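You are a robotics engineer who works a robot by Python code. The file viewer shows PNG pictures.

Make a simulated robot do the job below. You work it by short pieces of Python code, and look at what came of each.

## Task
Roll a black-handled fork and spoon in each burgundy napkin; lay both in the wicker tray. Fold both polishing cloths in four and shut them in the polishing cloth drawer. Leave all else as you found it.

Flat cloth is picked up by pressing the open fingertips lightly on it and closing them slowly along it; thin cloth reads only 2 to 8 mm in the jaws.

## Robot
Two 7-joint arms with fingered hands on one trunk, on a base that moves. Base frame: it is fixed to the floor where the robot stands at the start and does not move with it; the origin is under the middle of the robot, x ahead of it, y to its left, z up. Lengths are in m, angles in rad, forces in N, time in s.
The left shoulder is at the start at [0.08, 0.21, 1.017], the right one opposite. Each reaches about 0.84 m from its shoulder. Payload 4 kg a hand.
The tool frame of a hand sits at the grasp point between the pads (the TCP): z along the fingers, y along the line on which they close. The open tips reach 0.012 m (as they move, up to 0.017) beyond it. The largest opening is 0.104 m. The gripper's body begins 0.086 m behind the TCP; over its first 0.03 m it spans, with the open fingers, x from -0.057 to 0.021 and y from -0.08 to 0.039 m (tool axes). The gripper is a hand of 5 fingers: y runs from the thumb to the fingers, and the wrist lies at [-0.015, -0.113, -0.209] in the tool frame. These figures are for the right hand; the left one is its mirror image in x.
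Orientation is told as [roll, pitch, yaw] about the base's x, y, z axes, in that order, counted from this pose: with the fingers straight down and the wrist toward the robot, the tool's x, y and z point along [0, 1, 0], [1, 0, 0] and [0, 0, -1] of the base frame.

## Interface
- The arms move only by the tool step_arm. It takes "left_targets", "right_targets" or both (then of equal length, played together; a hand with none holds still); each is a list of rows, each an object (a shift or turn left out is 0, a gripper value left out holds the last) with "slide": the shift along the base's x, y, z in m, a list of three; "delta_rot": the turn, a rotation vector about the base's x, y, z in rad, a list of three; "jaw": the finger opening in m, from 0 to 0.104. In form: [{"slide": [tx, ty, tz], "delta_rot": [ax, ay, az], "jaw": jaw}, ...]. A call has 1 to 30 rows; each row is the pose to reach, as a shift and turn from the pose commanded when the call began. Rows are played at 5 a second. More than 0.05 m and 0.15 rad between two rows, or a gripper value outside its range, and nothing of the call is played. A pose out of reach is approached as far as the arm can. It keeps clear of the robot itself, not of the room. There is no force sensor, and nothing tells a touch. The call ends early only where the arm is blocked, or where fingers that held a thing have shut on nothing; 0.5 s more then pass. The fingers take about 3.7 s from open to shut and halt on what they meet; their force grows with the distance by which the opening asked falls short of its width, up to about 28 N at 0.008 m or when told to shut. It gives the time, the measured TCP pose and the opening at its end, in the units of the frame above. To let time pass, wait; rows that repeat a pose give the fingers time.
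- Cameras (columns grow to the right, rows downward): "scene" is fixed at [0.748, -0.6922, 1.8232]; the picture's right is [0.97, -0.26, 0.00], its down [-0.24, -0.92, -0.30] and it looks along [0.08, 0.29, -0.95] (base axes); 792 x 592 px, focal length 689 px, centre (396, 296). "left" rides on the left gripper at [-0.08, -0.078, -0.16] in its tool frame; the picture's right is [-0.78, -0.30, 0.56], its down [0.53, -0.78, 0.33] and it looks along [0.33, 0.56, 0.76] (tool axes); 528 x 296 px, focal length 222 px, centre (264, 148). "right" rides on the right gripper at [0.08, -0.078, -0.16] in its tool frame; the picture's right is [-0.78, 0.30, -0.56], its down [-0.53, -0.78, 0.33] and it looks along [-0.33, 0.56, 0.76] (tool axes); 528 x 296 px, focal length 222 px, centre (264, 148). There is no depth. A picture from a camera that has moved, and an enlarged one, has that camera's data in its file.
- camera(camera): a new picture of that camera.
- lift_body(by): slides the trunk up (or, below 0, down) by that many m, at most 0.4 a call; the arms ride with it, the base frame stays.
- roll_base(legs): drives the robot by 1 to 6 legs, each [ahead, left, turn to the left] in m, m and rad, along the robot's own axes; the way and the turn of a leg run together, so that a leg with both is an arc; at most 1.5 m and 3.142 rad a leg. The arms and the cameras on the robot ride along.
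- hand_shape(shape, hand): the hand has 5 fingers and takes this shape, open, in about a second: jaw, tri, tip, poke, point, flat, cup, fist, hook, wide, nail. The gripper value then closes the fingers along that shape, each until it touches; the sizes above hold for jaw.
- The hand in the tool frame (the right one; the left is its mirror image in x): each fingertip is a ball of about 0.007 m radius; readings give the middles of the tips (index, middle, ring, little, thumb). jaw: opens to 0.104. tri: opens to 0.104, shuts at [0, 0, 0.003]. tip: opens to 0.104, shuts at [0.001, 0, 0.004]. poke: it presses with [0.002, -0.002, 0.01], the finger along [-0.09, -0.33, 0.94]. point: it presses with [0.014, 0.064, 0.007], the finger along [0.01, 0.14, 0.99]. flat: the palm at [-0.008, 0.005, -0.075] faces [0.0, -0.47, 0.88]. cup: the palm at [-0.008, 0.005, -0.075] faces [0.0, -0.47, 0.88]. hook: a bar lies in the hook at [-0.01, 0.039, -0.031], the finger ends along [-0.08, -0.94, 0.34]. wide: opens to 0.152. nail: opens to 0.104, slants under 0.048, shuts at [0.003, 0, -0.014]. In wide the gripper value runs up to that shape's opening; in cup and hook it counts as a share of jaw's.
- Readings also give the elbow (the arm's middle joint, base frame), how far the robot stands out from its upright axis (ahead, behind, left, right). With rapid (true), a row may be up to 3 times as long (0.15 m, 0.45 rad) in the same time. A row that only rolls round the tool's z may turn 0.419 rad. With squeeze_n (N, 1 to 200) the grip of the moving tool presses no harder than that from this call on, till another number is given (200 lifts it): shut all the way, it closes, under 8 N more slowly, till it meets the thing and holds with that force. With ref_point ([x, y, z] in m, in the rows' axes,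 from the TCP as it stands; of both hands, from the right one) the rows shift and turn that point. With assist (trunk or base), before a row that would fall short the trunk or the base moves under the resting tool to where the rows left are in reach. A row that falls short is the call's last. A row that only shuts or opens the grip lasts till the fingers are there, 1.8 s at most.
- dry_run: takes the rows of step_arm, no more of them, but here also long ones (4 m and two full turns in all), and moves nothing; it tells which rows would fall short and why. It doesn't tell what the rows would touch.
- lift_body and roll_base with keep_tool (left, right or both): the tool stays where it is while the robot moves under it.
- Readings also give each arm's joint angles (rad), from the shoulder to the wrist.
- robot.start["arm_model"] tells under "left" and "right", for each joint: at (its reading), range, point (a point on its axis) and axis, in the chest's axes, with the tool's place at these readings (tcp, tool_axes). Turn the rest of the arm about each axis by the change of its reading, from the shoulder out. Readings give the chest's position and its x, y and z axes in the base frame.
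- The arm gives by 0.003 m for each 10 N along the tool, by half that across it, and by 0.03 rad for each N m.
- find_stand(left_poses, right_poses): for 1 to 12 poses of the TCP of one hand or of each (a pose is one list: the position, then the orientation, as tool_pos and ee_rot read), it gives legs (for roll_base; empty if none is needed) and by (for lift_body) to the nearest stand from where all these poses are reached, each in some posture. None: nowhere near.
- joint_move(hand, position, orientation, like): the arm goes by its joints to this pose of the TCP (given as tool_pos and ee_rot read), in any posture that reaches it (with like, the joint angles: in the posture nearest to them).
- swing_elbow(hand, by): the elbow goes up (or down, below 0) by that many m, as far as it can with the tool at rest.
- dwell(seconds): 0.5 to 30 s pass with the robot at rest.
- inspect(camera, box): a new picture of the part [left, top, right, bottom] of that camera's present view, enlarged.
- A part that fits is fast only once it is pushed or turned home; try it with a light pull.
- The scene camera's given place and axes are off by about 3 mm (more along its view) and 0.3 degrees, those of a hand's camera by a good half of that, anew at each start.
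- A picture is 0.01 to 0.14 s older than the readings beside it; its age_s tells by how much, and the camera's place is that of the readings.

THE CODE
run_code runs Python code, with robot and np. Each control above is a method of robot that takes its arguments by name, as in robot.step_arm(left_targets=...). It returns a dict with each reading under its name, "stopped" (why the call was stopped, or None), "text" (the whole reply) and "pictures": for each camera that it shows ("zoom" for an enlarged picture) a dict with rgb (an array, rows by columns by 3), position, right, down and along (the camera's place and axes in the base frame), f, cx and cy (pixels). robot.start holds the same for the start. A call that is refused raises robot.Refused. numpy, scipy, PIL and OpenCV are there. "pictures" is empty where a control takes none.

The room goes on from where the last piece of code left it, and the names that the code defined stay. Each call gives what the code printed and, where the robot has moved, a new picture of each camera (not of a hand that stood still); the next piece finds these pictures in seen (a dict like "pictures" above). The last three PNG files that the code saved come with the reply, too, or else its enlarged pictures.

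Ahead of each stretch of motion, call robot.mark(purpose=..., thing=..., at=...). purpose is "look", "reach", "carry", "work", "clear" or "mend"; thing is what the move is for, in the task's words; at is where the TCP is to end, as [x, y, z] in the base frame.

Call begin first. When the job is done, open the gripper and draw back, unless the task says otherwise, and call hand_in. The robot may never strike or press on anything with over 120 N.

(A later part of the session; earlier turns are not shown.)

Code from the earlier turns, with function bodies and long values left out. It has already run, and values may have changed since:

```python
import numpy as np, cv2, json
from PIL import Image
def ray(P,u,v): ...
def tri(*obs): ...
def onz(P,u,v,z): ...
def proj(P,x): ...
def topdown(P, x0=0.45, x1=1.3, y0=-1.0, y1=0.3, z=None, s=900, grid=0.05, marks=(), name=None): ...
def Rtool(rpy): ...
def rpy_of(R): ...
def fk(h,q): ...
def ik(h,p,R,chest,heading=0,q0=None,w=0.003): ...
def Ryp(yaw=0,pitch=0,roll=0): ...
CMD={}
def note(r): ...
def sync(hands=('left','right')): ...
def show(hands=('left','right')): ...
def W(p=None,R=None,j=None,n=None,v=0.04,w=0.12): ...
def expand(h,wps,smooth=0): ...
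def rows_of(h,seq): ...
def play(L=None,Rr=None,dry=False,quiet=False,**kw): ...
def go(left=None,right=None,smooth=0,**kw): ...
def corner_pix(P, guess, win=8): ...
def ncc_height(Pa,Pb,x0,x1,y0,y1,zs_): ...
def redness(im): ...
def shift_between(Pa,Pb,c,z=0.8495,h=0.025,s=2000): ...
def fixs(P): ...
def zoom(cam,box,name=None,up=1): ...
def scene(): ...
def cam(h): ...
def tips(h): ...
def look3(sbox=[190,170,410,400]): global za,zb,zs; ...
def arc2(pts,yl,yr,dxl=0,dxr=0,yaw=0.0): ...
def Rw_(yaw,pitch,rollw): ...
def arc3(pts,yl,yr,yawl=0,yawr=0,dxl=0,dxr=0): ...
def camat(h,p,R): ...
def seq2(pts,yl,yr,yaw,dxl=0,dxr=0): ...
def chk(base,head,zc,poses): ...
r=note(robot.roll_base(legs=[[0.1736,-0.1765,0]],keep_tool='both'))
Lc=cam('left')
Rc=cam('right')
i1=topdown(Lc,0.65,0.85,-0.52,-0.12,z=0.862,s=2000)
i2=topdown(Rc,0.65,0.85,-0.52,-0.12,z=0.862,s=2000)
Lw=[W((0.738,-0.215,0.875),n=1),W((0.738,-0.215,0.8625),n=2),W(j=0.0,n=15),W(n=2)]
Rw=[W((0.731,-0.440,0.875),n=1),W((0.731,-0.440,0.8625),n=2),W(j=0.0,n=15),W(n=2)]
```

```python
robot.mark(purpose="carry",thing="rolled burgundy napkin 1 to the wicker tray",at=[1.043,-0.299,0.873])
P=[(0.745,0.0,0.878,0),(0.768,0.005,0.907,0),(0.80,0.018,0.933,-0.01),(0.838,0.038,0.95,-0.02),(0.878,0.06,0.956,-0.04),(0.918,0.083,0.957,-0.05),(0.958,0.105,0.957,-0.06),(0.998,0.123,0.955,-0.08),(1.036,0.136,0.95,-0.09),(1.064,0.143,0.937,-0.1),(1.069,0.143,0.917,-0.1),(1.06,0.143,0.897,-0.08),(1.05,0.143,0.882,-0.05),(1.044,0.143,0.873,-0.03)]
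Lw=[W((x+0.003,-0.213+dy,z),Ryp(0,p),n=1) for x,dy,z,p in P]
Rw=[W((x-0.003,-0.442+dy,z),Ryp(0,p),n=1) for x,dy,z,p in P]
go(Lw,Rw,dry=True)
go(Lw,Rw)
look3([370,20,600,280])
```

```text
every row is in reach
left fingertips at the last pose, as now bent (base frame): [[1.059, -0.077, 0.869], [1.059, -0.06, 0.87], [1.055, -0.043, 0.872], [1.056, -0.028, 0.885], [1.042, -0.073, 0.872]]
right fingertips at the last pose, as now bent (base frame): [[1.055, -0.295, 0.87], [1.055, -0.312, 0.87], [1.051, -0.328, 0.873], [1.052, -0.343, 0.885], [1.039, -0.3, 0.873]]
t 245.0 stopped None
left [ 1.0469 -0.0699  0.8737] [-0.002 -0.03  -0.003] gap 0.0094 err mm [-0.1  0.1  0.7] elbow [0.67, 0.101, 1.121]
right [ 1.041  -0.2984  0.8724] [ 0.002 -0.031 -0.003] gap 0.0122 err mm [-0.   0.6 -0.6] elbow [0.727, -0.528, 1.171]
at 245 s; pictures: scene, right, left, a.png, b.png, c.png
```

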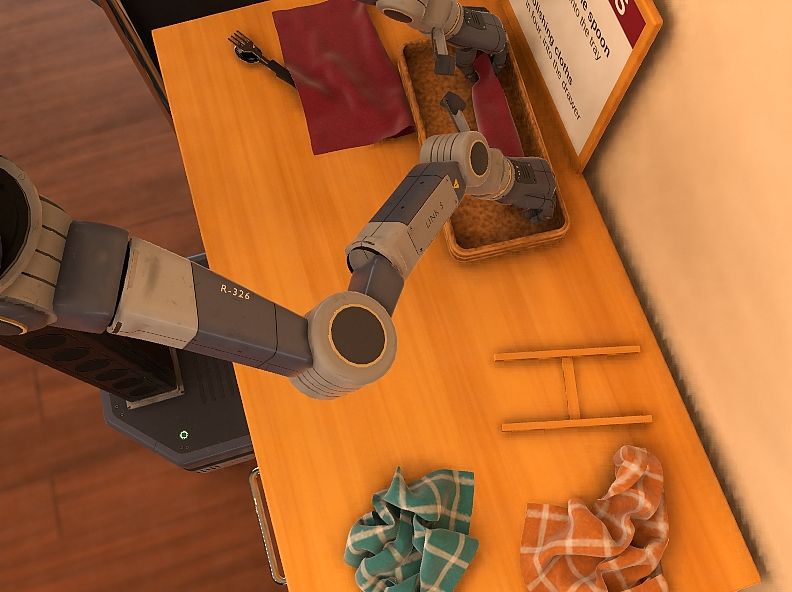

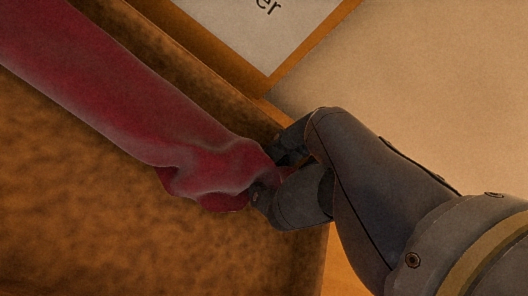

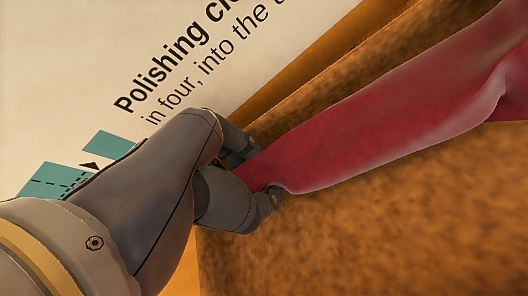

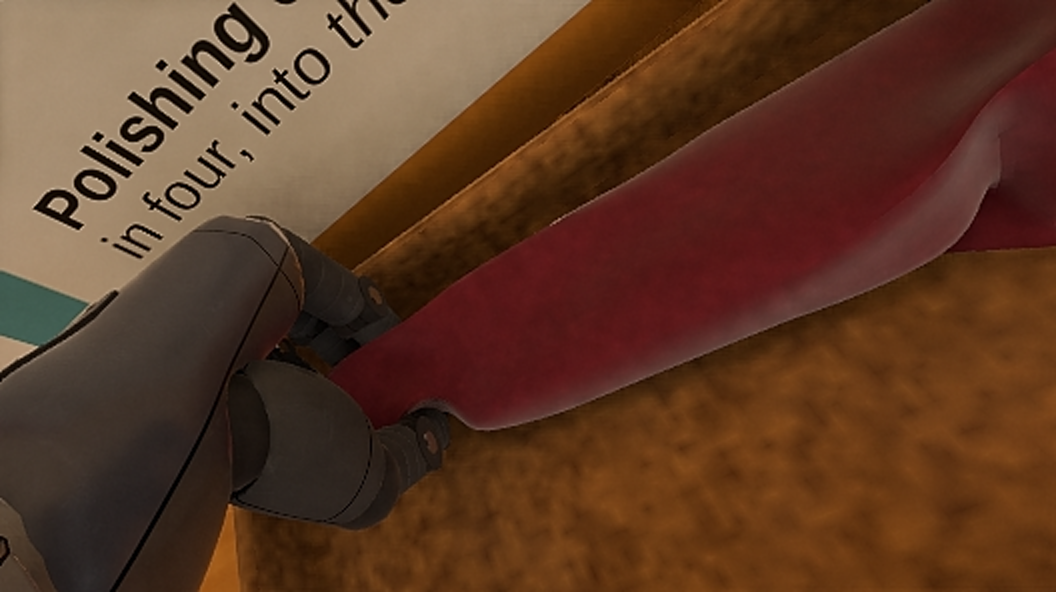

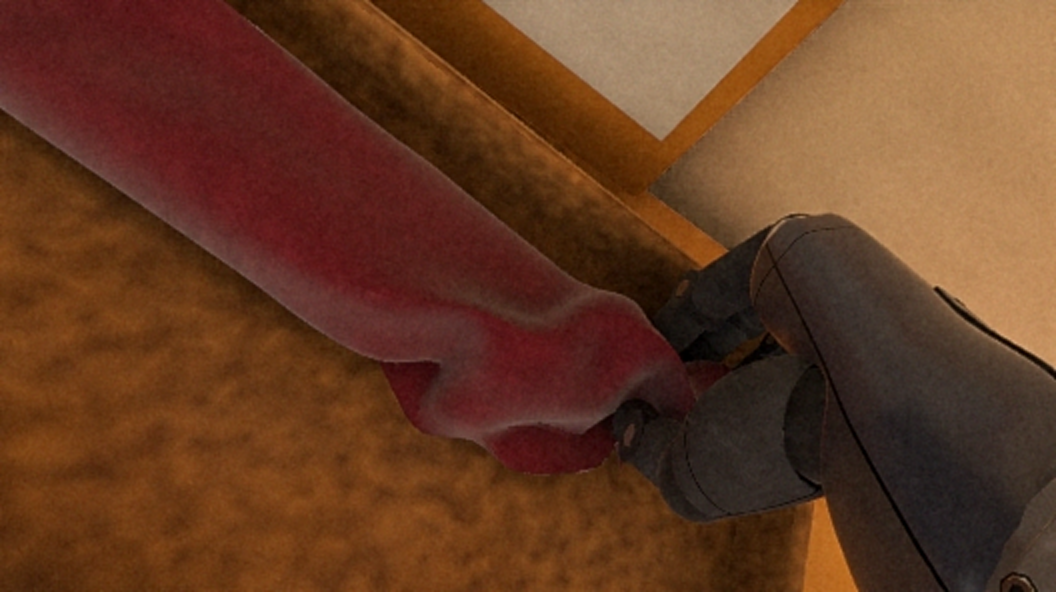

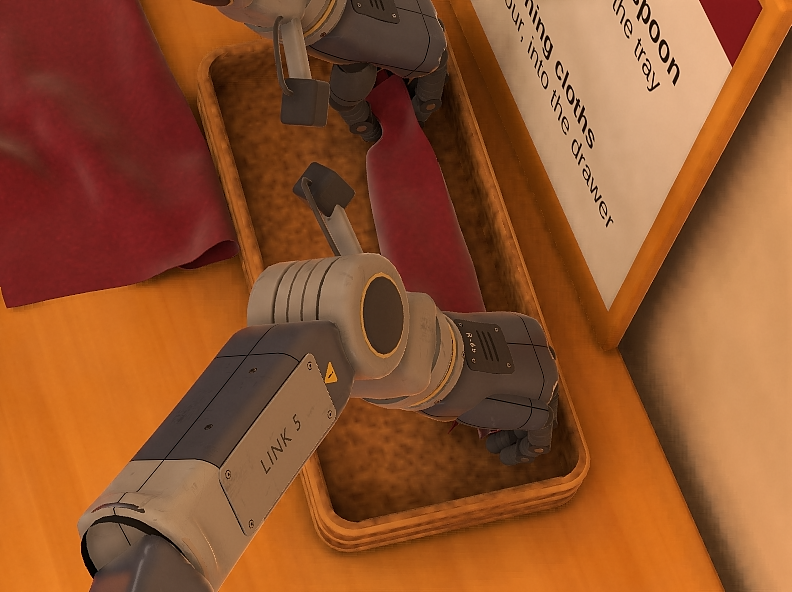

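```python
robot.mark(purpose="clear",thing="rolled burgundy napkin 1",at=[1.02,-0.29,0.98])
Lw=[W((1.044,-0.070,0.873),None,0.045,n=6),W((1.043,-0.069,0.90),None,0.05,n=2),W((1.035,-0.066,0.94),None,0.05,n=1),W((1.01,-0.055,0.975),None,0.045,n=1),W((0.985,-0.04,0.99),None,0.04,n=1)]
Rw=[W((1.038,-0.299,0.873),None,0.045,n=6),W((1.037,-0.300,0.90),None,0.05,n=2),W((1.029,-0.30,0.94),None,0.05,n=1),W((1.005,-0.295,0.975),None,0.045,n=1),W((0.98,-0.285,0.99),None,0.04,n=1)]
go(Lw,Rw)
look3([370,20,600,280])
for b in [(0.25,-0.2)]:
    chk(b,0.035,1.317,{'left':[((0.77,0.125,0.86),Ryp(0,0)),((0.77,0.125,1.19),Ryp(0,0)),((0.6,-0.12,1.19),Ryp(0,0)),((0.88,-0.12,0.87),Ryp(0,0)),((0.61,-0.12,0.86),Ryp(0,0))],'right':[((0.78,-0.105,0.86),Ryp(0,0)),((0.78,-0.105,1.19),Ryp(0,0)),((0.6,-0.35,1.19),Ryp(0,0)),((0.88,-0.35,0.87),Ryp(0,0)),((0.61,-0.35,0.86),Ryp(0,0)),((0.736,0.032,0.865),Ryp(0.6,0))]})
```

```text
t 250.5 stopped None
left [ 0.9844 -0.0403  0.9903] [ 0.    -0.03  -0.003] gap 0.0407 err mm [-0.6 -0.3  0.3] elbow [0.635, 0.161, 1.131]
right [ 0.979  -0.2854  0.9903] [ 0.    -0.031 -0.003] gap 0.0409 err mm [-1.  -0.4  0.3] elbow [0.726, -0.572, 1.211]
left [0.77  0.125 0.86 ] err 0.0001 margin 0.63 [ 1.24  0.76 -1.62  1.41  0.58 -0.8   0.3 ] elbow [0.37 0.22 1.1 ]
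left [0.77  0.125 1.19 ] err 0.0001 margin 0.54 [ 1.1   1.42 -1.12  1.71  1.17 -1.46  0.46] elbow [0.43 0.29 1.26]
left [ 0.6  -0.12  1.19] err 0.0001 margin 0.08 [ 0.45  1.64 -1.18  2.27  1.22 -1.93  1.63] elbow [0.58 0.17 1.33]
left [ 0.88 -0.12  0.87] err 0.0001 margin 0.83 [ 0.24  1.11 -1.74  0.95  0.63 -0.8   1.14] elbow [0.58 0.11 1.19]
left [ 0.61 -0.12  0.86] err 0.0001 margin 0.30 [ 0.66  0.93 -2.26  1.87  0.04 -1.32  1.76] elbow [0.51 0.19 1.15]
right [ 0.78  -0.105  0.86 ] err 0.0001 margin 0.88 [-0.07  1.   -1.64  1.05  0.4  -1.12  1.53] elbow [ 0.59 -0.4   1.16]
right [ 0.78  -0.105  1.19 ] err 0.0000 margin 0.28 [-0.03  1.55 -1.25  1.36  0.84 -1.73  1.26] elbow [ 0.64 -0.4   1.31]
right [ 0.6  -0.35  1.19] err 0.0001 margin 0.03 [ 0.87  1.46 -0.99  2.43  1.25 -1.98  1.35] elbow [ 0.53 -0.64  1.28]
right [ 0.88 -0.35  0.87] err 0.0001 margin 0.96 [ 0.59  0.98 -1.61  1.11  0.53 -0.82  0.91] elbow [ 0.54 -0.55  1.15]
right [ 0.61 -0.35  0.86] err 0.0001 margin 0.13 [ 1.25  0.93 -2.44  1.98 -0.11 -1.12  1.52] elbow [ 0.42 -0.64  1.15]
right [0.736 0.032 0.865] err 0.0002 margin 0.79 [-0.37  1.13 -1.75  0.82  0.72 -0.73  1.1 ] elbow [ 0.6  -0.32  1.19]
at 251 s; pictures: scene, right, left, a.png, b.png, c.png
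```

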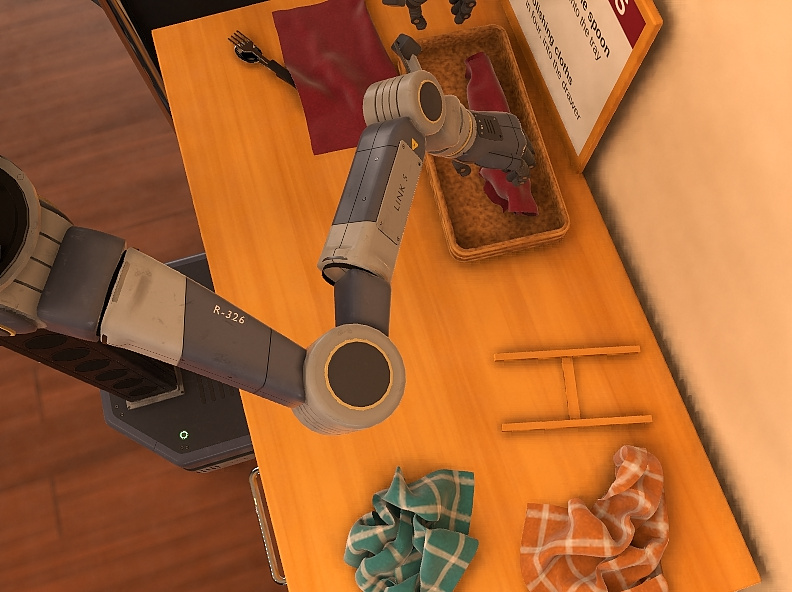

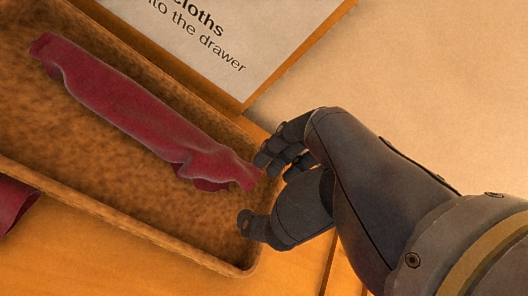

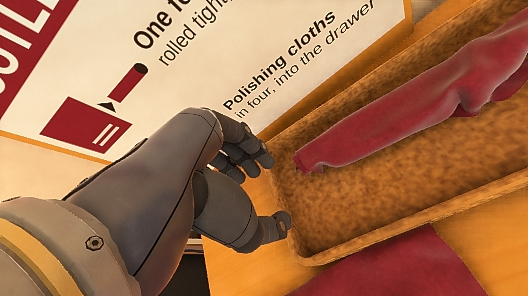

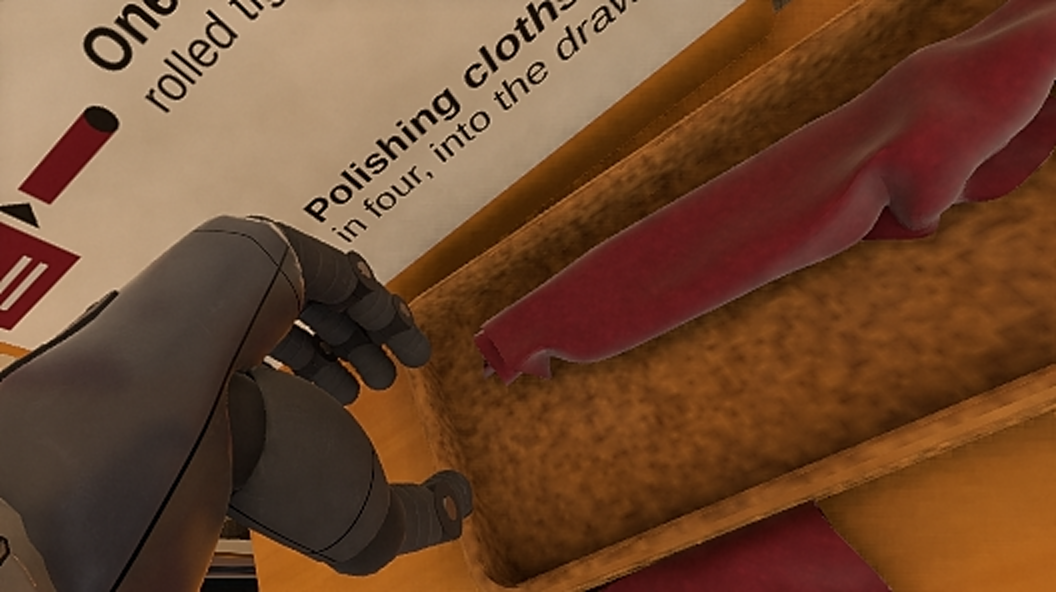

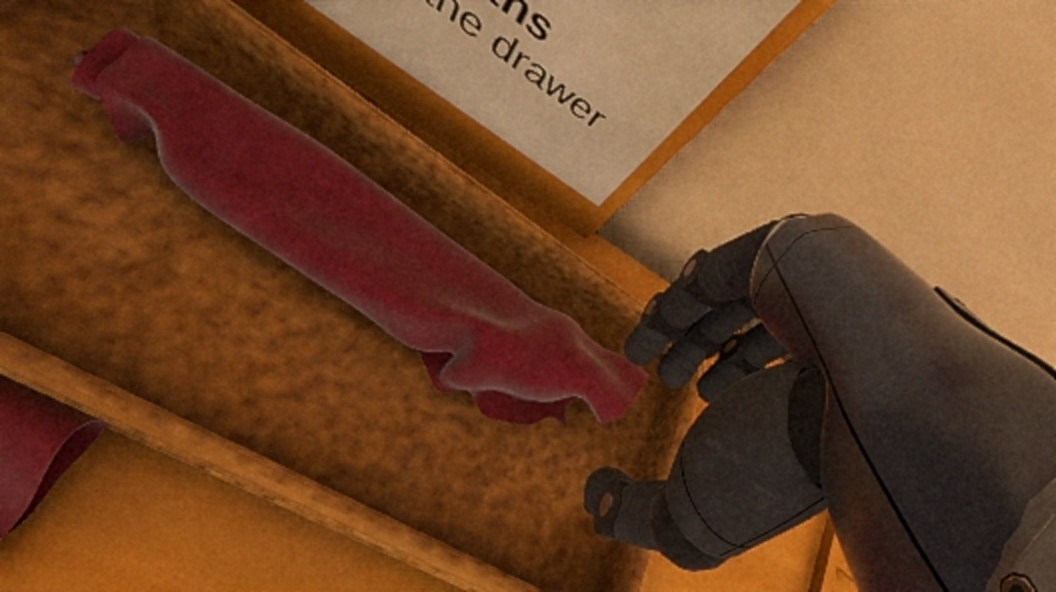

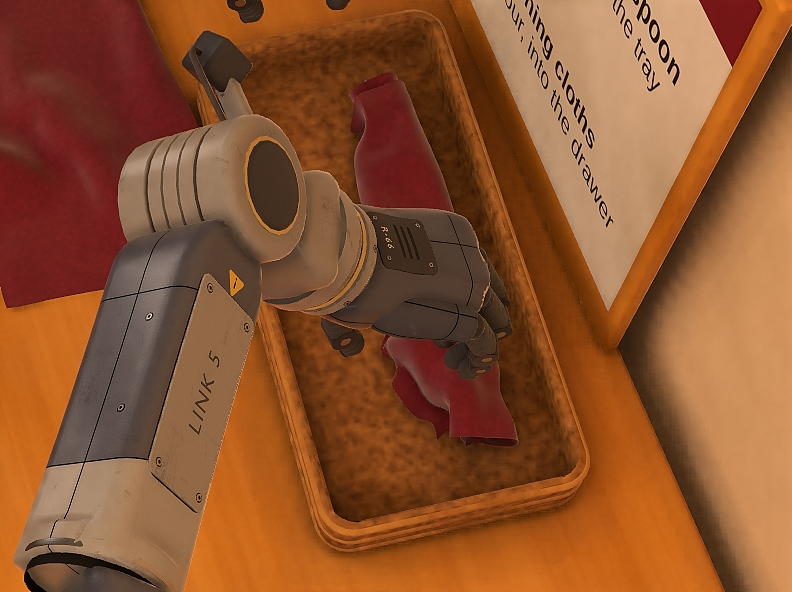

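```python
zs=zoom('scene',[215,0,425,160],'c.png')
im=zs['rgb'].astype(float)[...,0]
im=cv2.GaussianBlur(im,(0,0),2.5)
Image.fromarray(np.clip((im-70)*4,0,255).astype(np.uint8)).save('d.png')
topdown(zs,0.64,0.96,-0.17,0.2,z=0.853,s=2400,name='u.png');
```

```text
at 251 s; pictures: c.png, d.png, u.png
```

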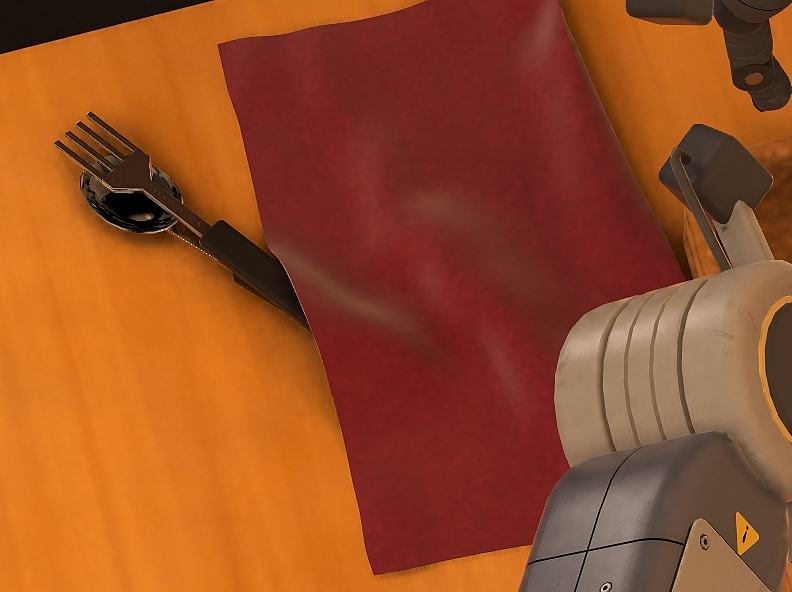

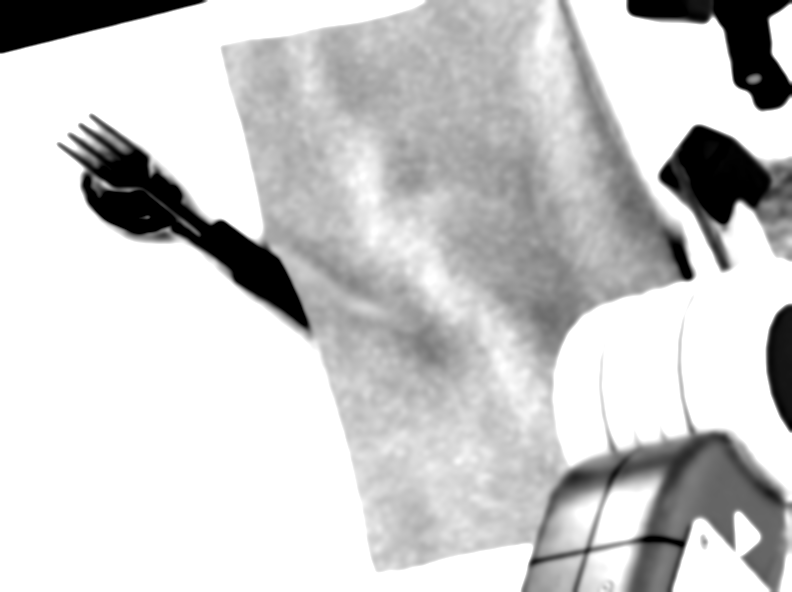

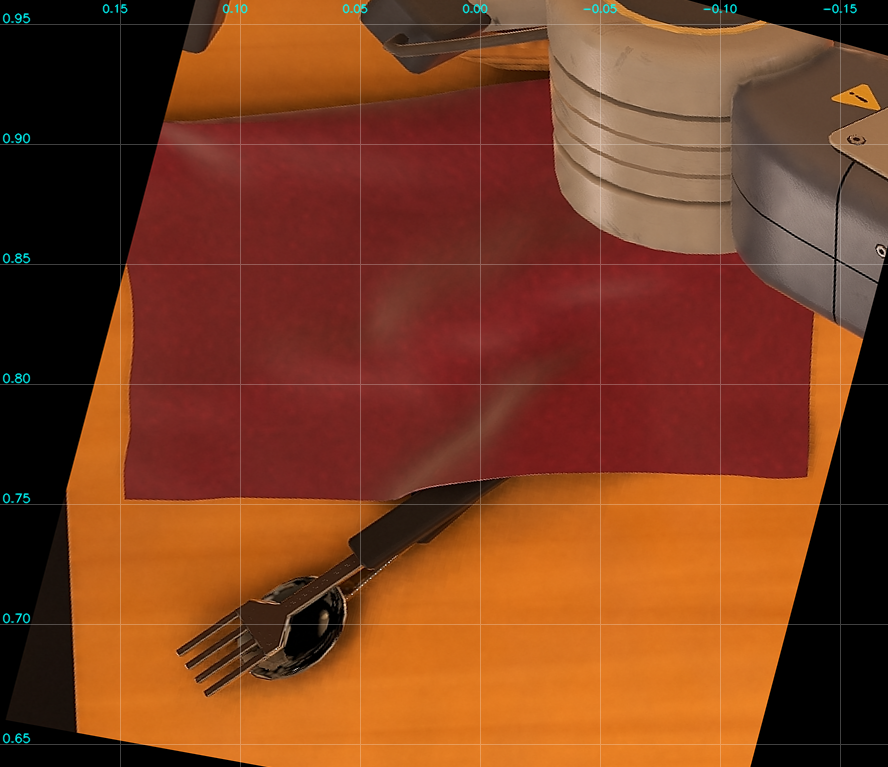

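```python
robot.mark(purpose="reach",thing="burgundy napkin 2, near corners",at=[0.778,-0.107,0.86])
r=note(robot.roll_base(legs=[[-0.1748,0.0558,0]]));sync();print(r['robot x, y, heading'])
CMD['left']['j']=0.04;CMD['right']['j']=0.04
Lw=[W((0.775,0.105,0.93),Ryp(0.0,-0.025),0.037,n=4),W((0.767,0.122,0.885),None,0.037,n=2)]
Rw=[W((0.783,-0.125,0.93),Ryp(0.0,-0.025),0.04,n=4),W((0.780,-0.107,0.885),None,0.04,n=2)]
go(Lw,Rw,smooth=1)
Lc=cam('left');Rc=cam('right')
i1=topdown(Lc,0.70,0.85,-0.0,0.2,z=0.852,s=3000);i2=topdown(Rc,0.70,0.85,-0.18,0.02,z=0.852,s=3000)
Image.fromarray(np.hstack([i1,i2])).save('t.png')
print(tips('left'),tips('right'))
```

```text
[0.2236, -0.1726, 0.039]
t 255.0 stopped None
left [0.769  0.122  0.8846] [-0.002 -0.03  -0.003] gap 0.0374 err mm [ 2.   0.  -0.4] elbow [0.36, 0.226, 1.091]
right [ 0.7814 -0.1078  0.8841] [-0.002 -0.03  -0.003] gap 0.0409 err mm [ 1.4 -0.8 -0.9] elbow [0.566, -0.399, 1.168]
[[0.7957 0.1167 0.8812]
 [0.795  0.1329 0.8817]
 [0.7943 0.1488 0.8847]
 [0.798  0.165  0.8979]
 [0.7434 0.1224 0.8805]] [[ 0.8089 -0.1012  0.8812]
 [ 0.8081 -0.1189  0.8816]
 [ 0.8085 -0.1352  0.885 ]
 [ 0.8098 -0.1506  0.8975]
 [ 0.7536 -0.1076  0.8807]]
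at 255 s; pictures: scene, right, left, t.png
```

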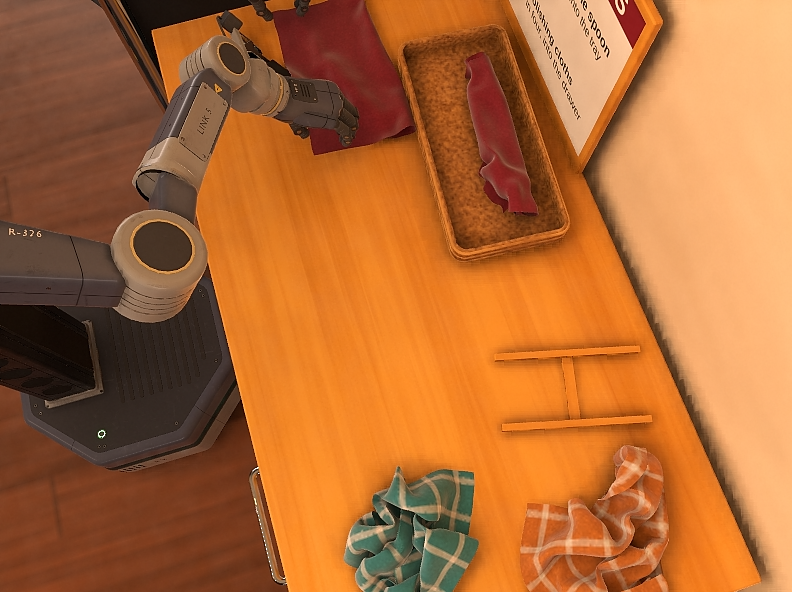

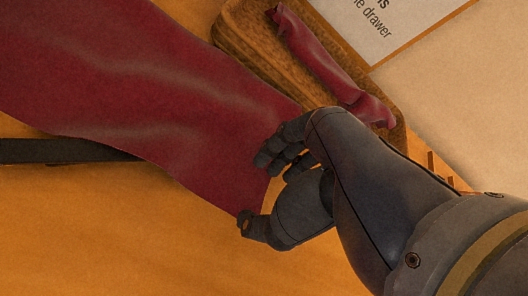

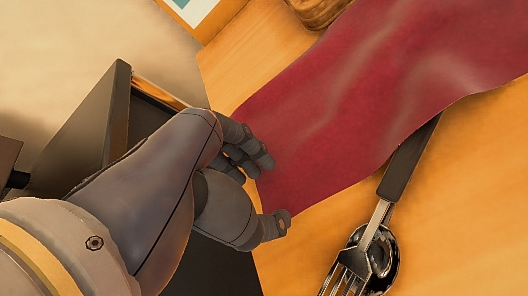

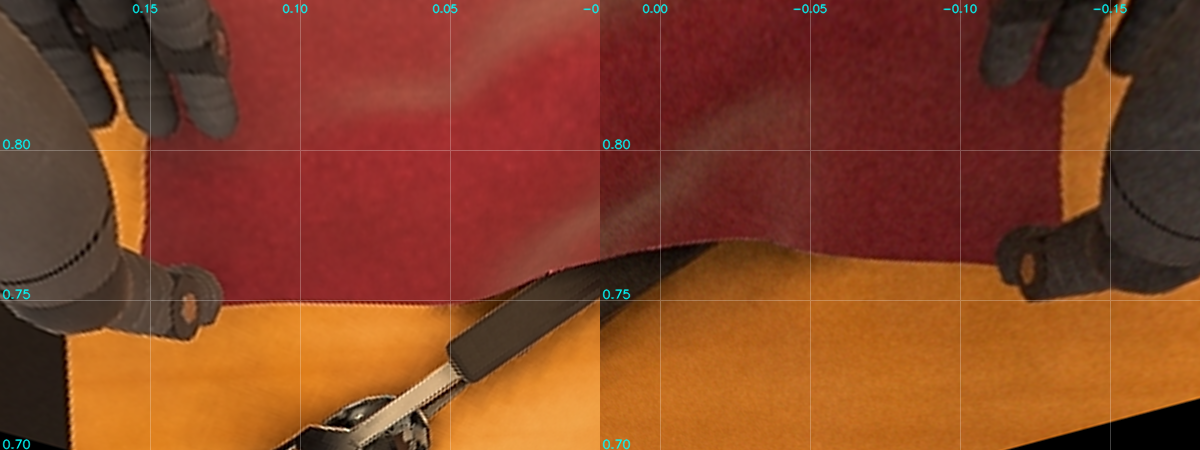

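```python
Lw=[W((0.7645,0.122,0.868),n=1),W((0.7645,0.122,0.8597),n=2),W((0.7685,0.122,0.8597),j=0.0,n=10),W(n=2)]
Rw=[W((0.780,-0.107,0.868),n=1),W((0.780,-0.107,0.8597),n=2),W((0.786,-0.107,0.8597),j=0.0,n=10),W(n=2)]
go(Lw,Rw,squeeze_n=12)
look3([215,0,425,160])
```

```text
t 260.1 stopped None
left [0.7696 0.1212 0.8619] [ 0.    -0.026 -0.003] gap 0.0074 err mm [ 1.1 -0.8  2.2] elbow [0.362, 0.222, 1.087]
right [ 0.7869 -0.1072  0.8615] [ 0.004 -0.03  -0.004] gap 0.0115 err mm [ 0.9 -0.2  1.8] elbow [0.561, -0.39, 1.158]
at 260 s; pictures: scene, right, left, a.png, b.png, c.png
```

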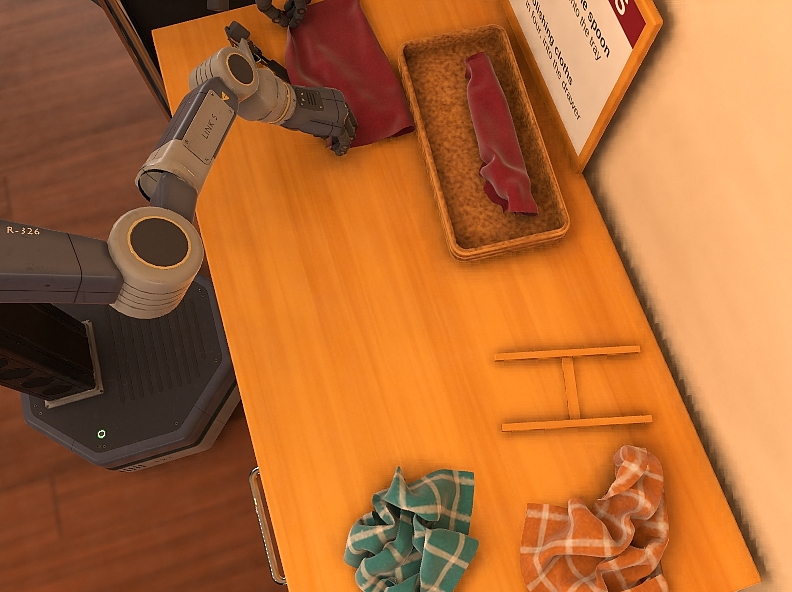

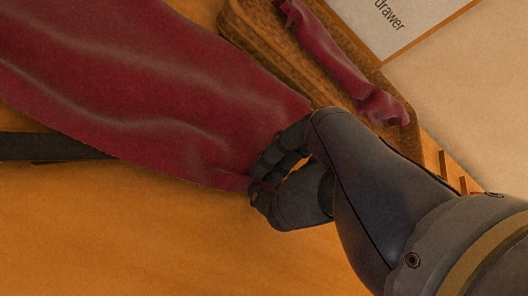

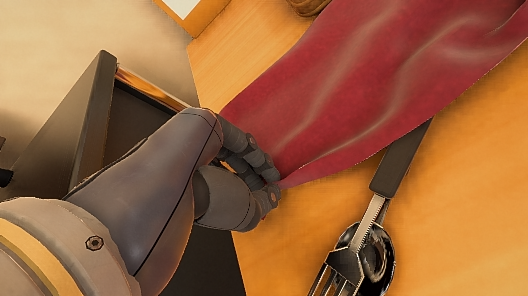

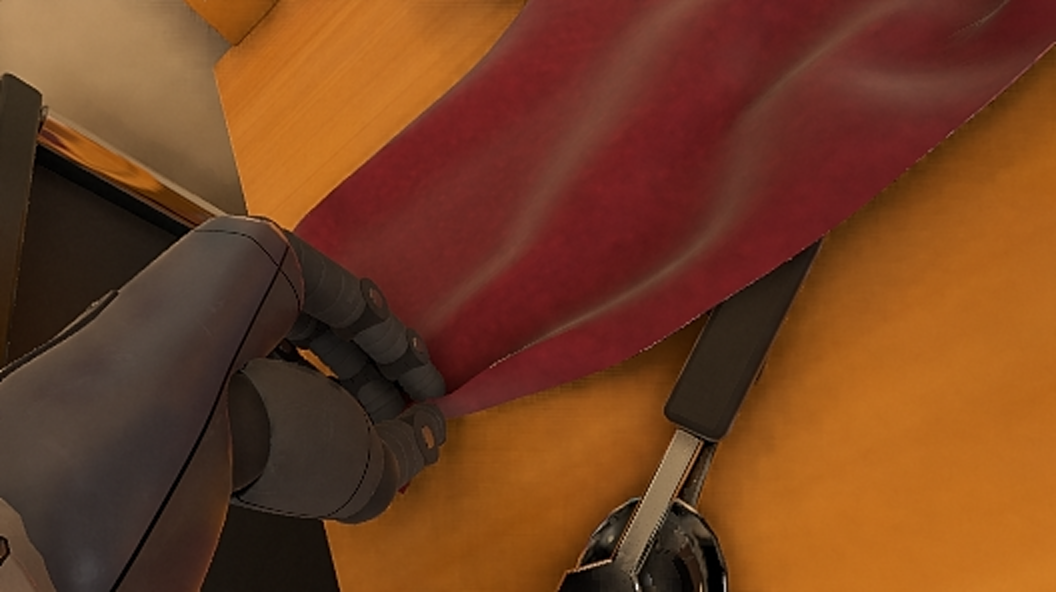

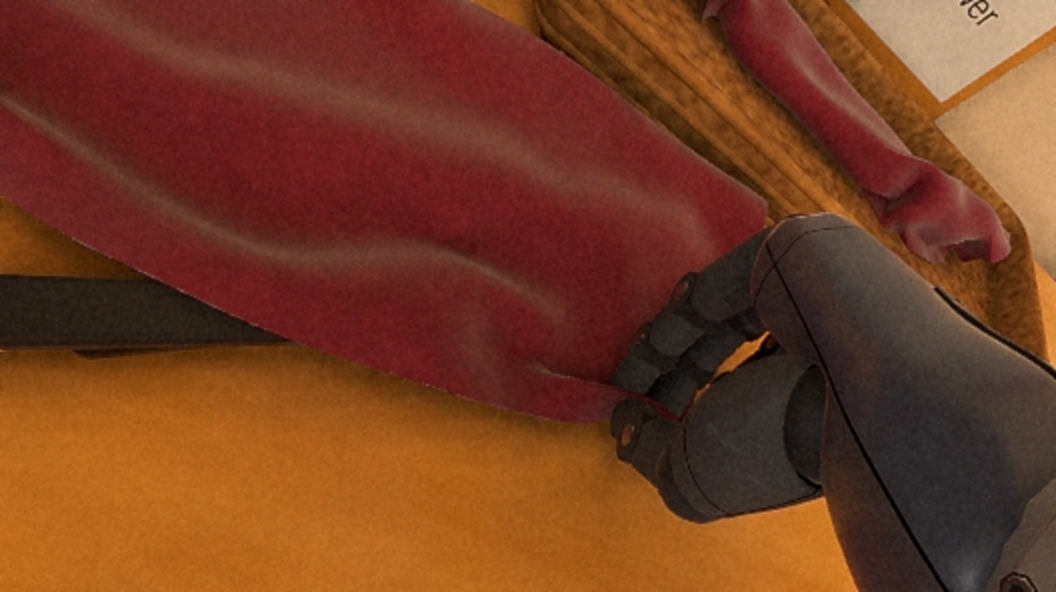

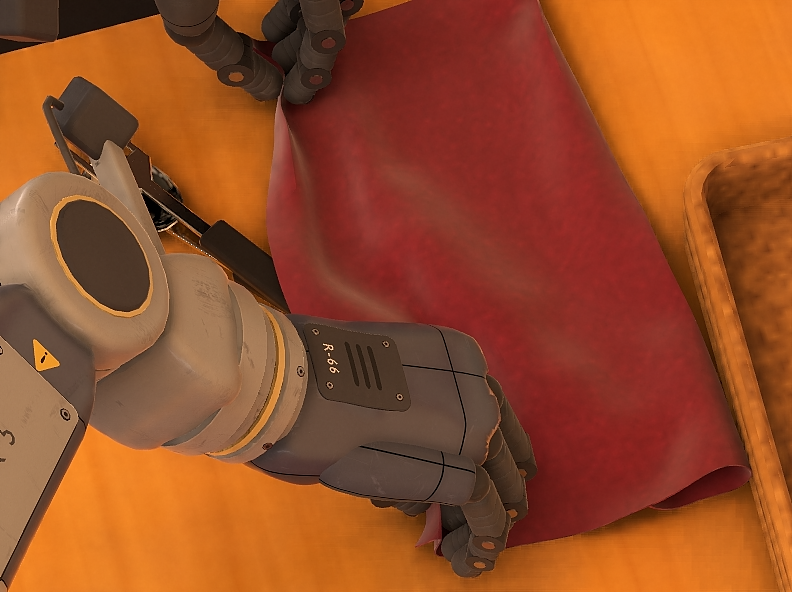

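```python
robot.mark(purpose="mend",thing="burgundy napkin 2, spread flat",at=[0.875,-0.37,1.165])
P=[(0.0,0,0.875,-0.03),(0.012,0,0.90,-0.04),(0.032,0,0.932,-0.06),(0.055,0,0.967,-0.08),(0.072,0,1.005,-0.1),(0.085,-0.004,1.045,-0.13),(0.092,-0.012,1.085,-0.16),(0.096,-0.028,1.123,-0.19),(0.098,-0.056,1.153,-0.22),(0.099,-0.094,1.168,-0.25),(0.10,-0.134,1.172,-0.25),(0.10,-0.174,1.172,-0.25),(0.10,-0.21,1.172,-0.25),(0.10,-0.24,1.172,-0.25),(0.10,-0.256,1.172,-0.25),(0.10,-0.262,1.172,-0.25)]
n=len(P)
Lw=[W((0.7685+dx+0.004*i/(n-1),0.122+dy,z),Ryp(0,p),n=1) for i,(dx,dy,z,p) in enumerate(P)]
Rw=[W((0.786+dx-0.006*i/(n-1),-0.107+dy,z),Ryp(0,p),n=1) for i,(dx,dy,z,p) in enumerate(P)]
go(Lw,Rw,dry=True)
go(Lw,Rw)
look3([280,60,560,300])
```

```text
every row is in reach
left fingertips at the last pose, as now bent (base frame): [[0.884, -0.147, 1.171], [0.883, -0.13, 1.172], [0.88, -0.114, 1.173], [0.879, -0.099, 1.185], [0.871, -0.142, 1.17]]
right fingertips at the last pose, as now bent (base frame): [[0.893, -0.364, 1.171], [0.892, -0.381, 1.171], [0.89, -0.398, 1.173], [0.889, -0.413, 1.186], [0.878, -0.369, 1.17]]
t 264.5 stopped None
left [ 0.8739 -0.1406  1.1714] [ 0.    -0.251  0.002] gap 0.0074 err mm [ 1.4 -0.6 -0.6] elbow [0.571, 0.123, 1.2459]
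right [ 0.8813 -0.3694  1.1713] [ 0.002 -0.25  -0.002] gap 0.0113 err mm [ 1.3 -0.4 -0.7] elbow [0.512, -0.594, 1.276]
at 266 s; pictures: scene, right, left, a.png, b.png, c.png
```

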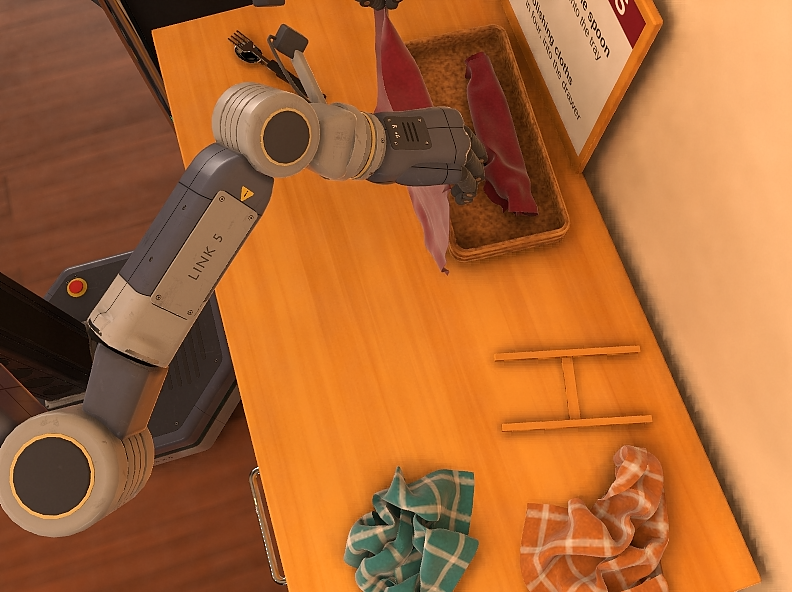

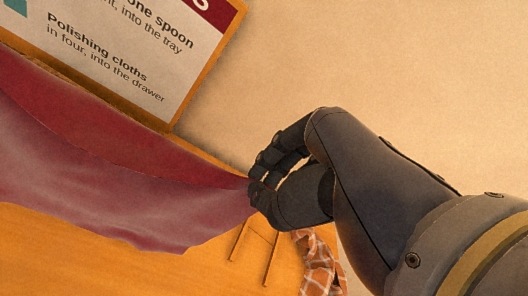

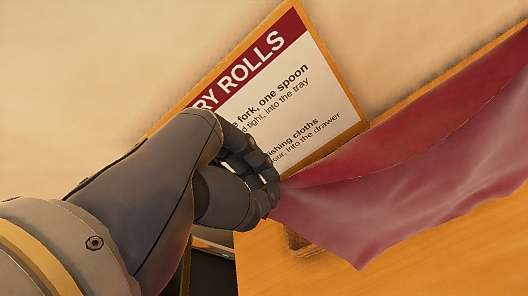

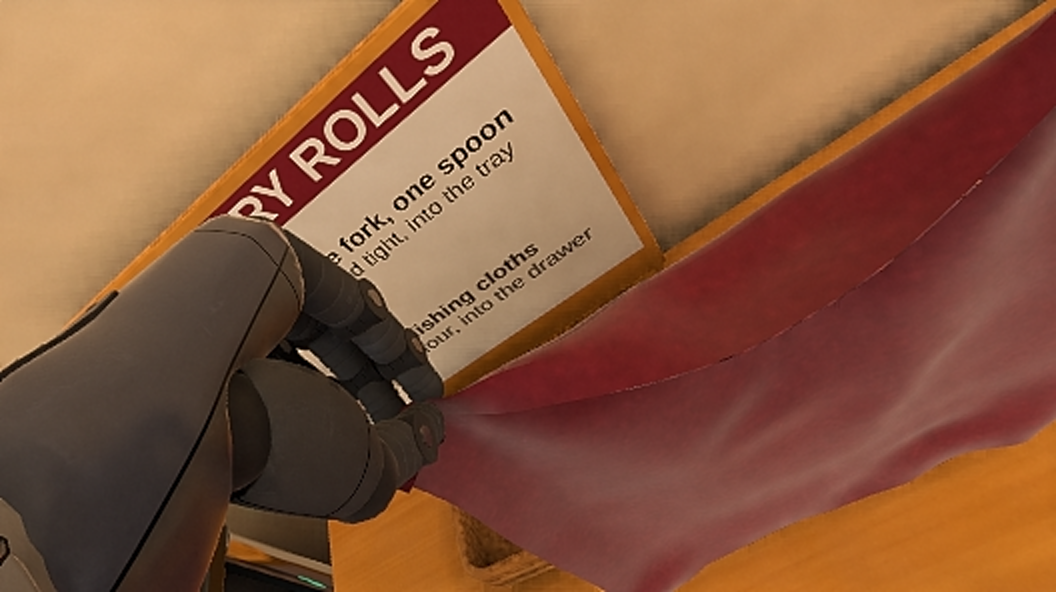

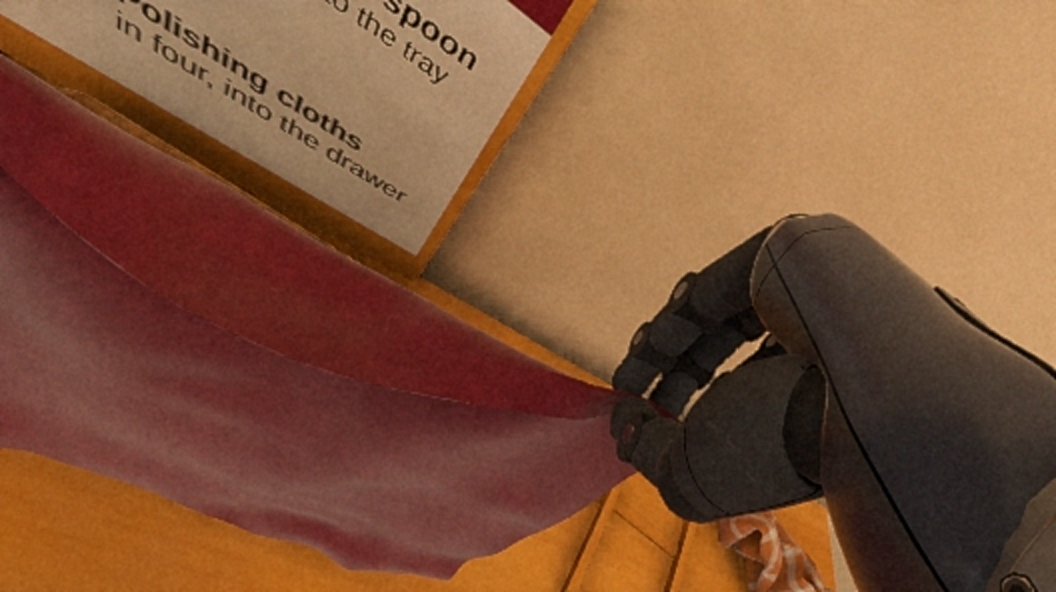

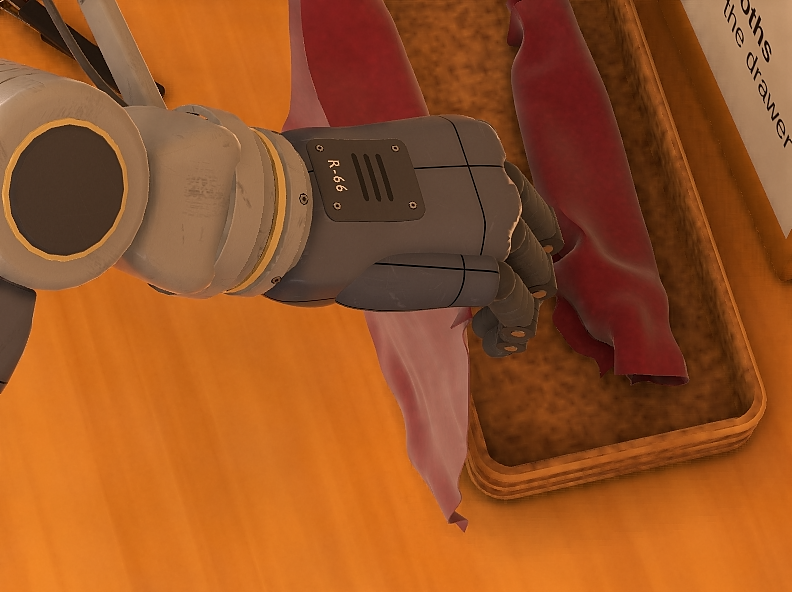

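```python
robot.mark(purpose="mend",thing="burgundy napkin 2, spread flat",at=[0.612,-0.373,0.868])
P=[(0.872,1.148,-0.25),(0.855,1.122,-0.25),(0.828,1.098,-0.25),(0.797,1.073,-0.25),(0.765,1.046,-0.25),(0.734,1.018,-0.25),(0.704,0.99,-0.25),(0.675,0.962,-0.25),(0.648,0.934,-0.25),(0.625,0.908,-0.25),(0.611,0.888,-0.25),(0.607,0.875,-0.25),(0.607,0.868,-0.25)]
Lw=[W((x-0.004,-0.140+min(i,3)*0.0013,z),Ryp(0,p),n=1) for i,(x,z,p) in enumerate(P)]
Rw=[W((x+0.004,-0.369-min(i,3)*0.0013,z),Ryp(0,p),n=1) for i,(x,z,p) in enumerate(P)]
go(Lw,Rw,dry=True)
go(Lw,Rw)
look3([180,110,470,340])
```

```text
every row is in reach
left fingertips at the last pose, as now bent (base frame): [[0.614, -0.142, 0.867], [0.612, -0.126, 0.867], [0.611, -0.11, 0.869], [0.61, -0.095, 0.881], [0.601, -0.138, 0.866]]
right fingertips at the last pose, as now bent (base frame): [[0.624, -0.367, 0.867], [0.623, -0.384, 0.868], [0.621, -0.401, 0.869], [0.62, -0.416, 0.882], [0.609, -0.372, 0.866]]
t 269.2 stopped None
left [ 0.6042 -0.1368  0.8678] [ 0.    -0.244  0.   ] gap 0.0074 err mm [ 1.2 -0.7 -0.2] elbow [0.425, 0.176, 1.085]
right [ 0.6125 -0.3735  0.8673] [ 0.004 -0.248 -0.005] gap 0.0113 err mm [ 1.5 -0.6 -0.7] elbow [0.302, -0.628, 1.149]
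at 269 s; pictures: scene, right, left, a.png, b.png, c.png
```

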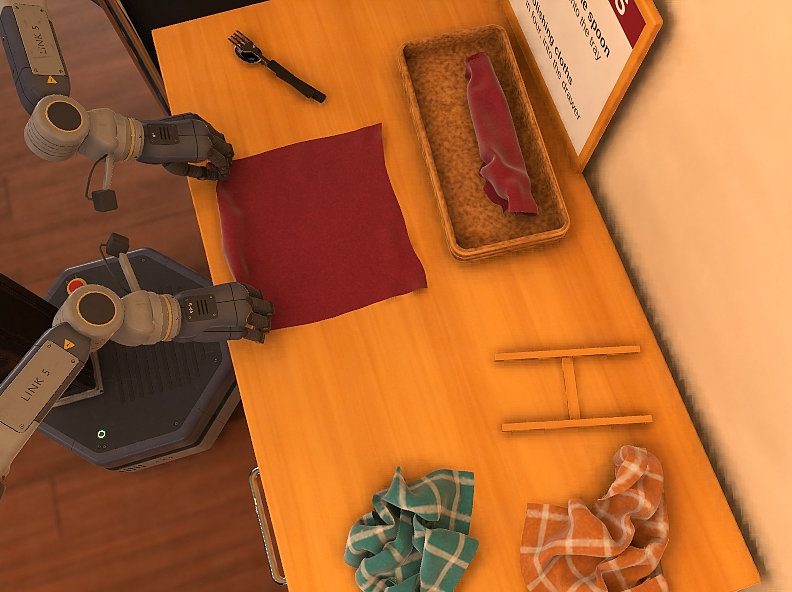

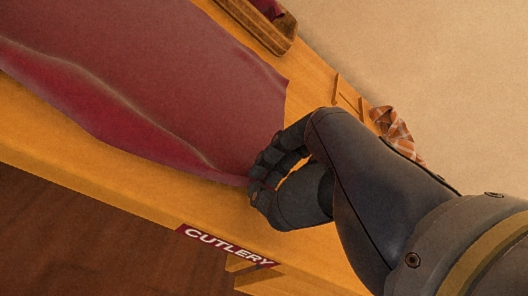

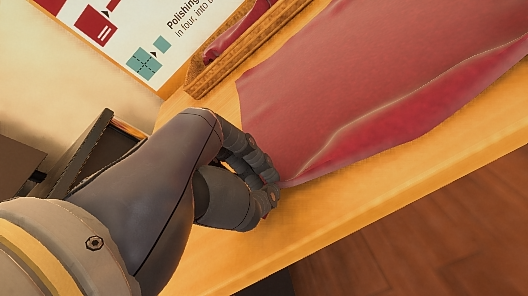

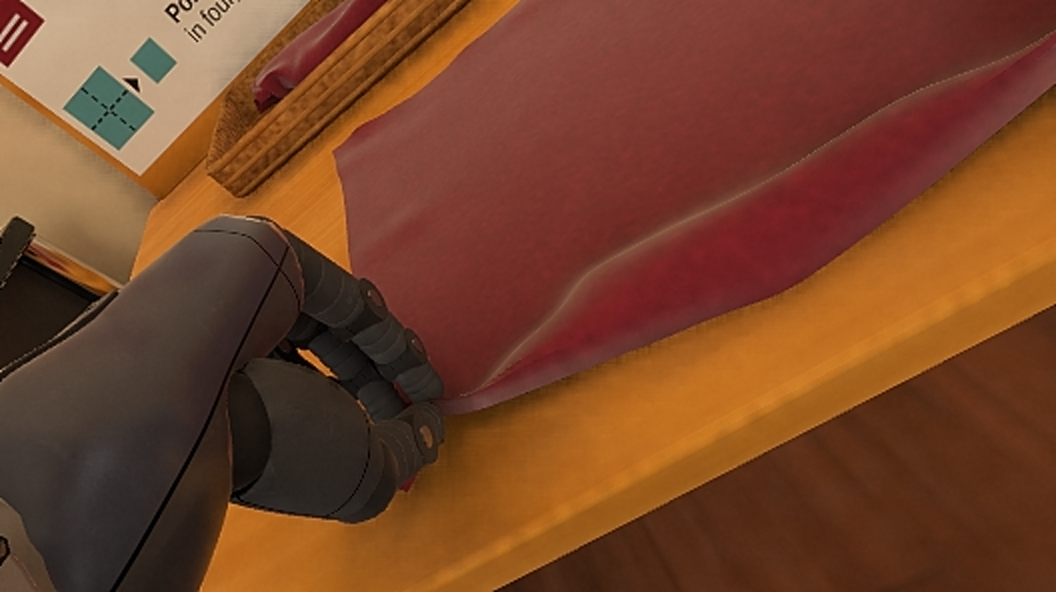

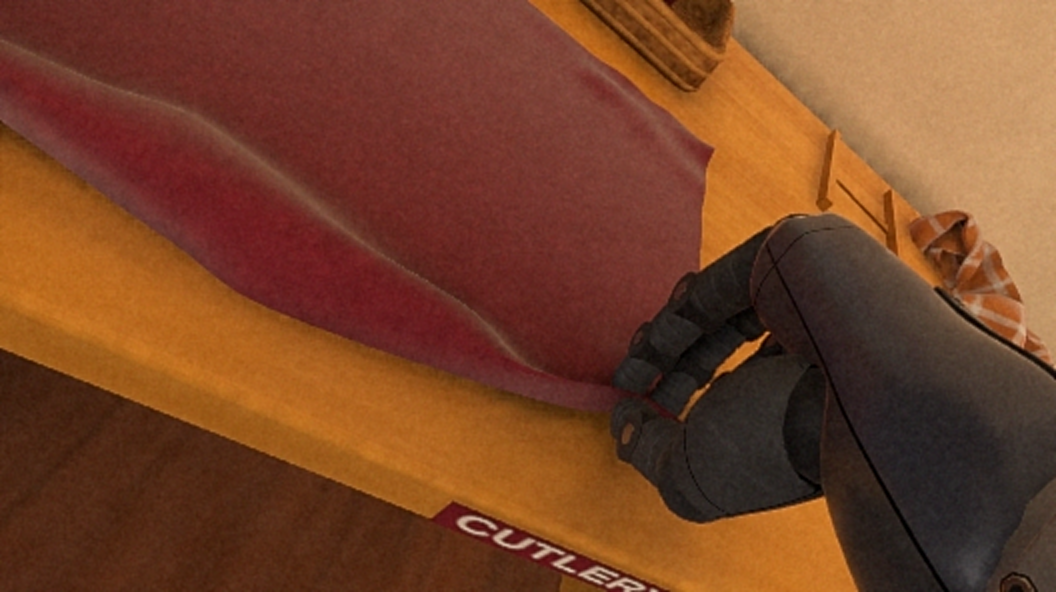

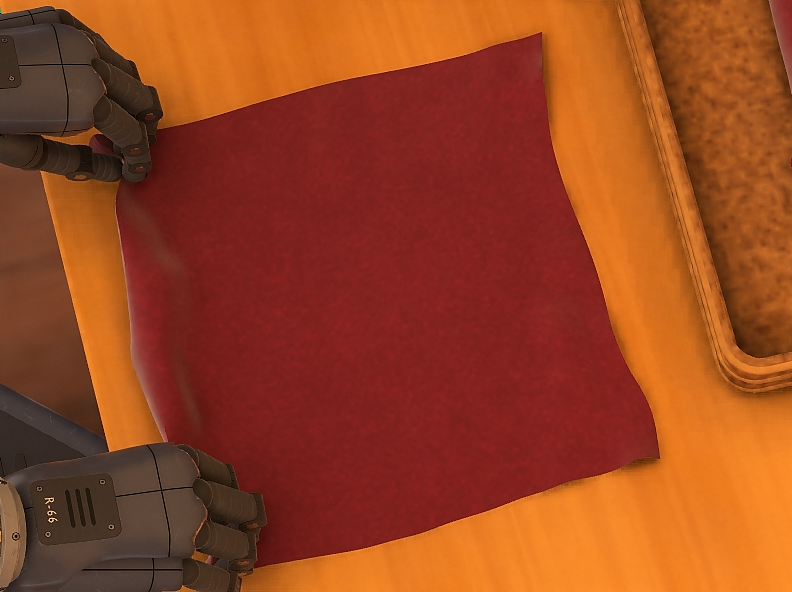

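```python
zs=zoom('scene',[210,10,350,115],'c.png')
robot.mark(purpose="clear",thing="burgundy napkin 2",at=[0.63,-0.46,0.98])
Lw=[W((0.600,-0.136,0.871),None,0.04,n=5),W((0.604,-0.134,0.90),None,0.04,n=2),W((0.64,-0.10,0.94),Ryp(0.15,-0.15),0.035,n=2),W((0.70,-0.01,0.95),Ryp(0.48,-0.03),0.028,n=3),W((0.725,0.025,0.925),Ryp(0.6,0),0.026,n=2)]
Rw=[W((0.608,-0.373,0.871),None,0.04,n=5),W((0.612,-0.376,0.90),None,0.04,n=2),W((0.62,-0.41,0.945),Ryp(0,-0.15),0.04,n=2),W((0.635,-0.48,0.97),Ryp(0,-0.03),0.04,n=3)]
go(Lw,Rw)
za=zoom('left',[230,60,528,280],'a.png',2)
topdown(zs,0.64,0.84,-0.08,0.16,z=0.866,s=3600,name='u.png');
```

```text
t 273.5 stopped None
left [0.7266 0.0244 0.924 ] [0.002 0.007 0.599] gap 0.0283 err mm [ 1.6 -0.6 -1. ] elbow [0.427, 0.2, 1.101]
right [ 0.6365 -0.4811  0.9694] [ 0.004 -0.03   0.   ] gap 0.0401 err mm [ 1.5 -1.1 -0.6] elbow [0.337, -0.677, 1.338]
at 273 s; pictures: scene, right, left, c.png, a.png, u.png
```

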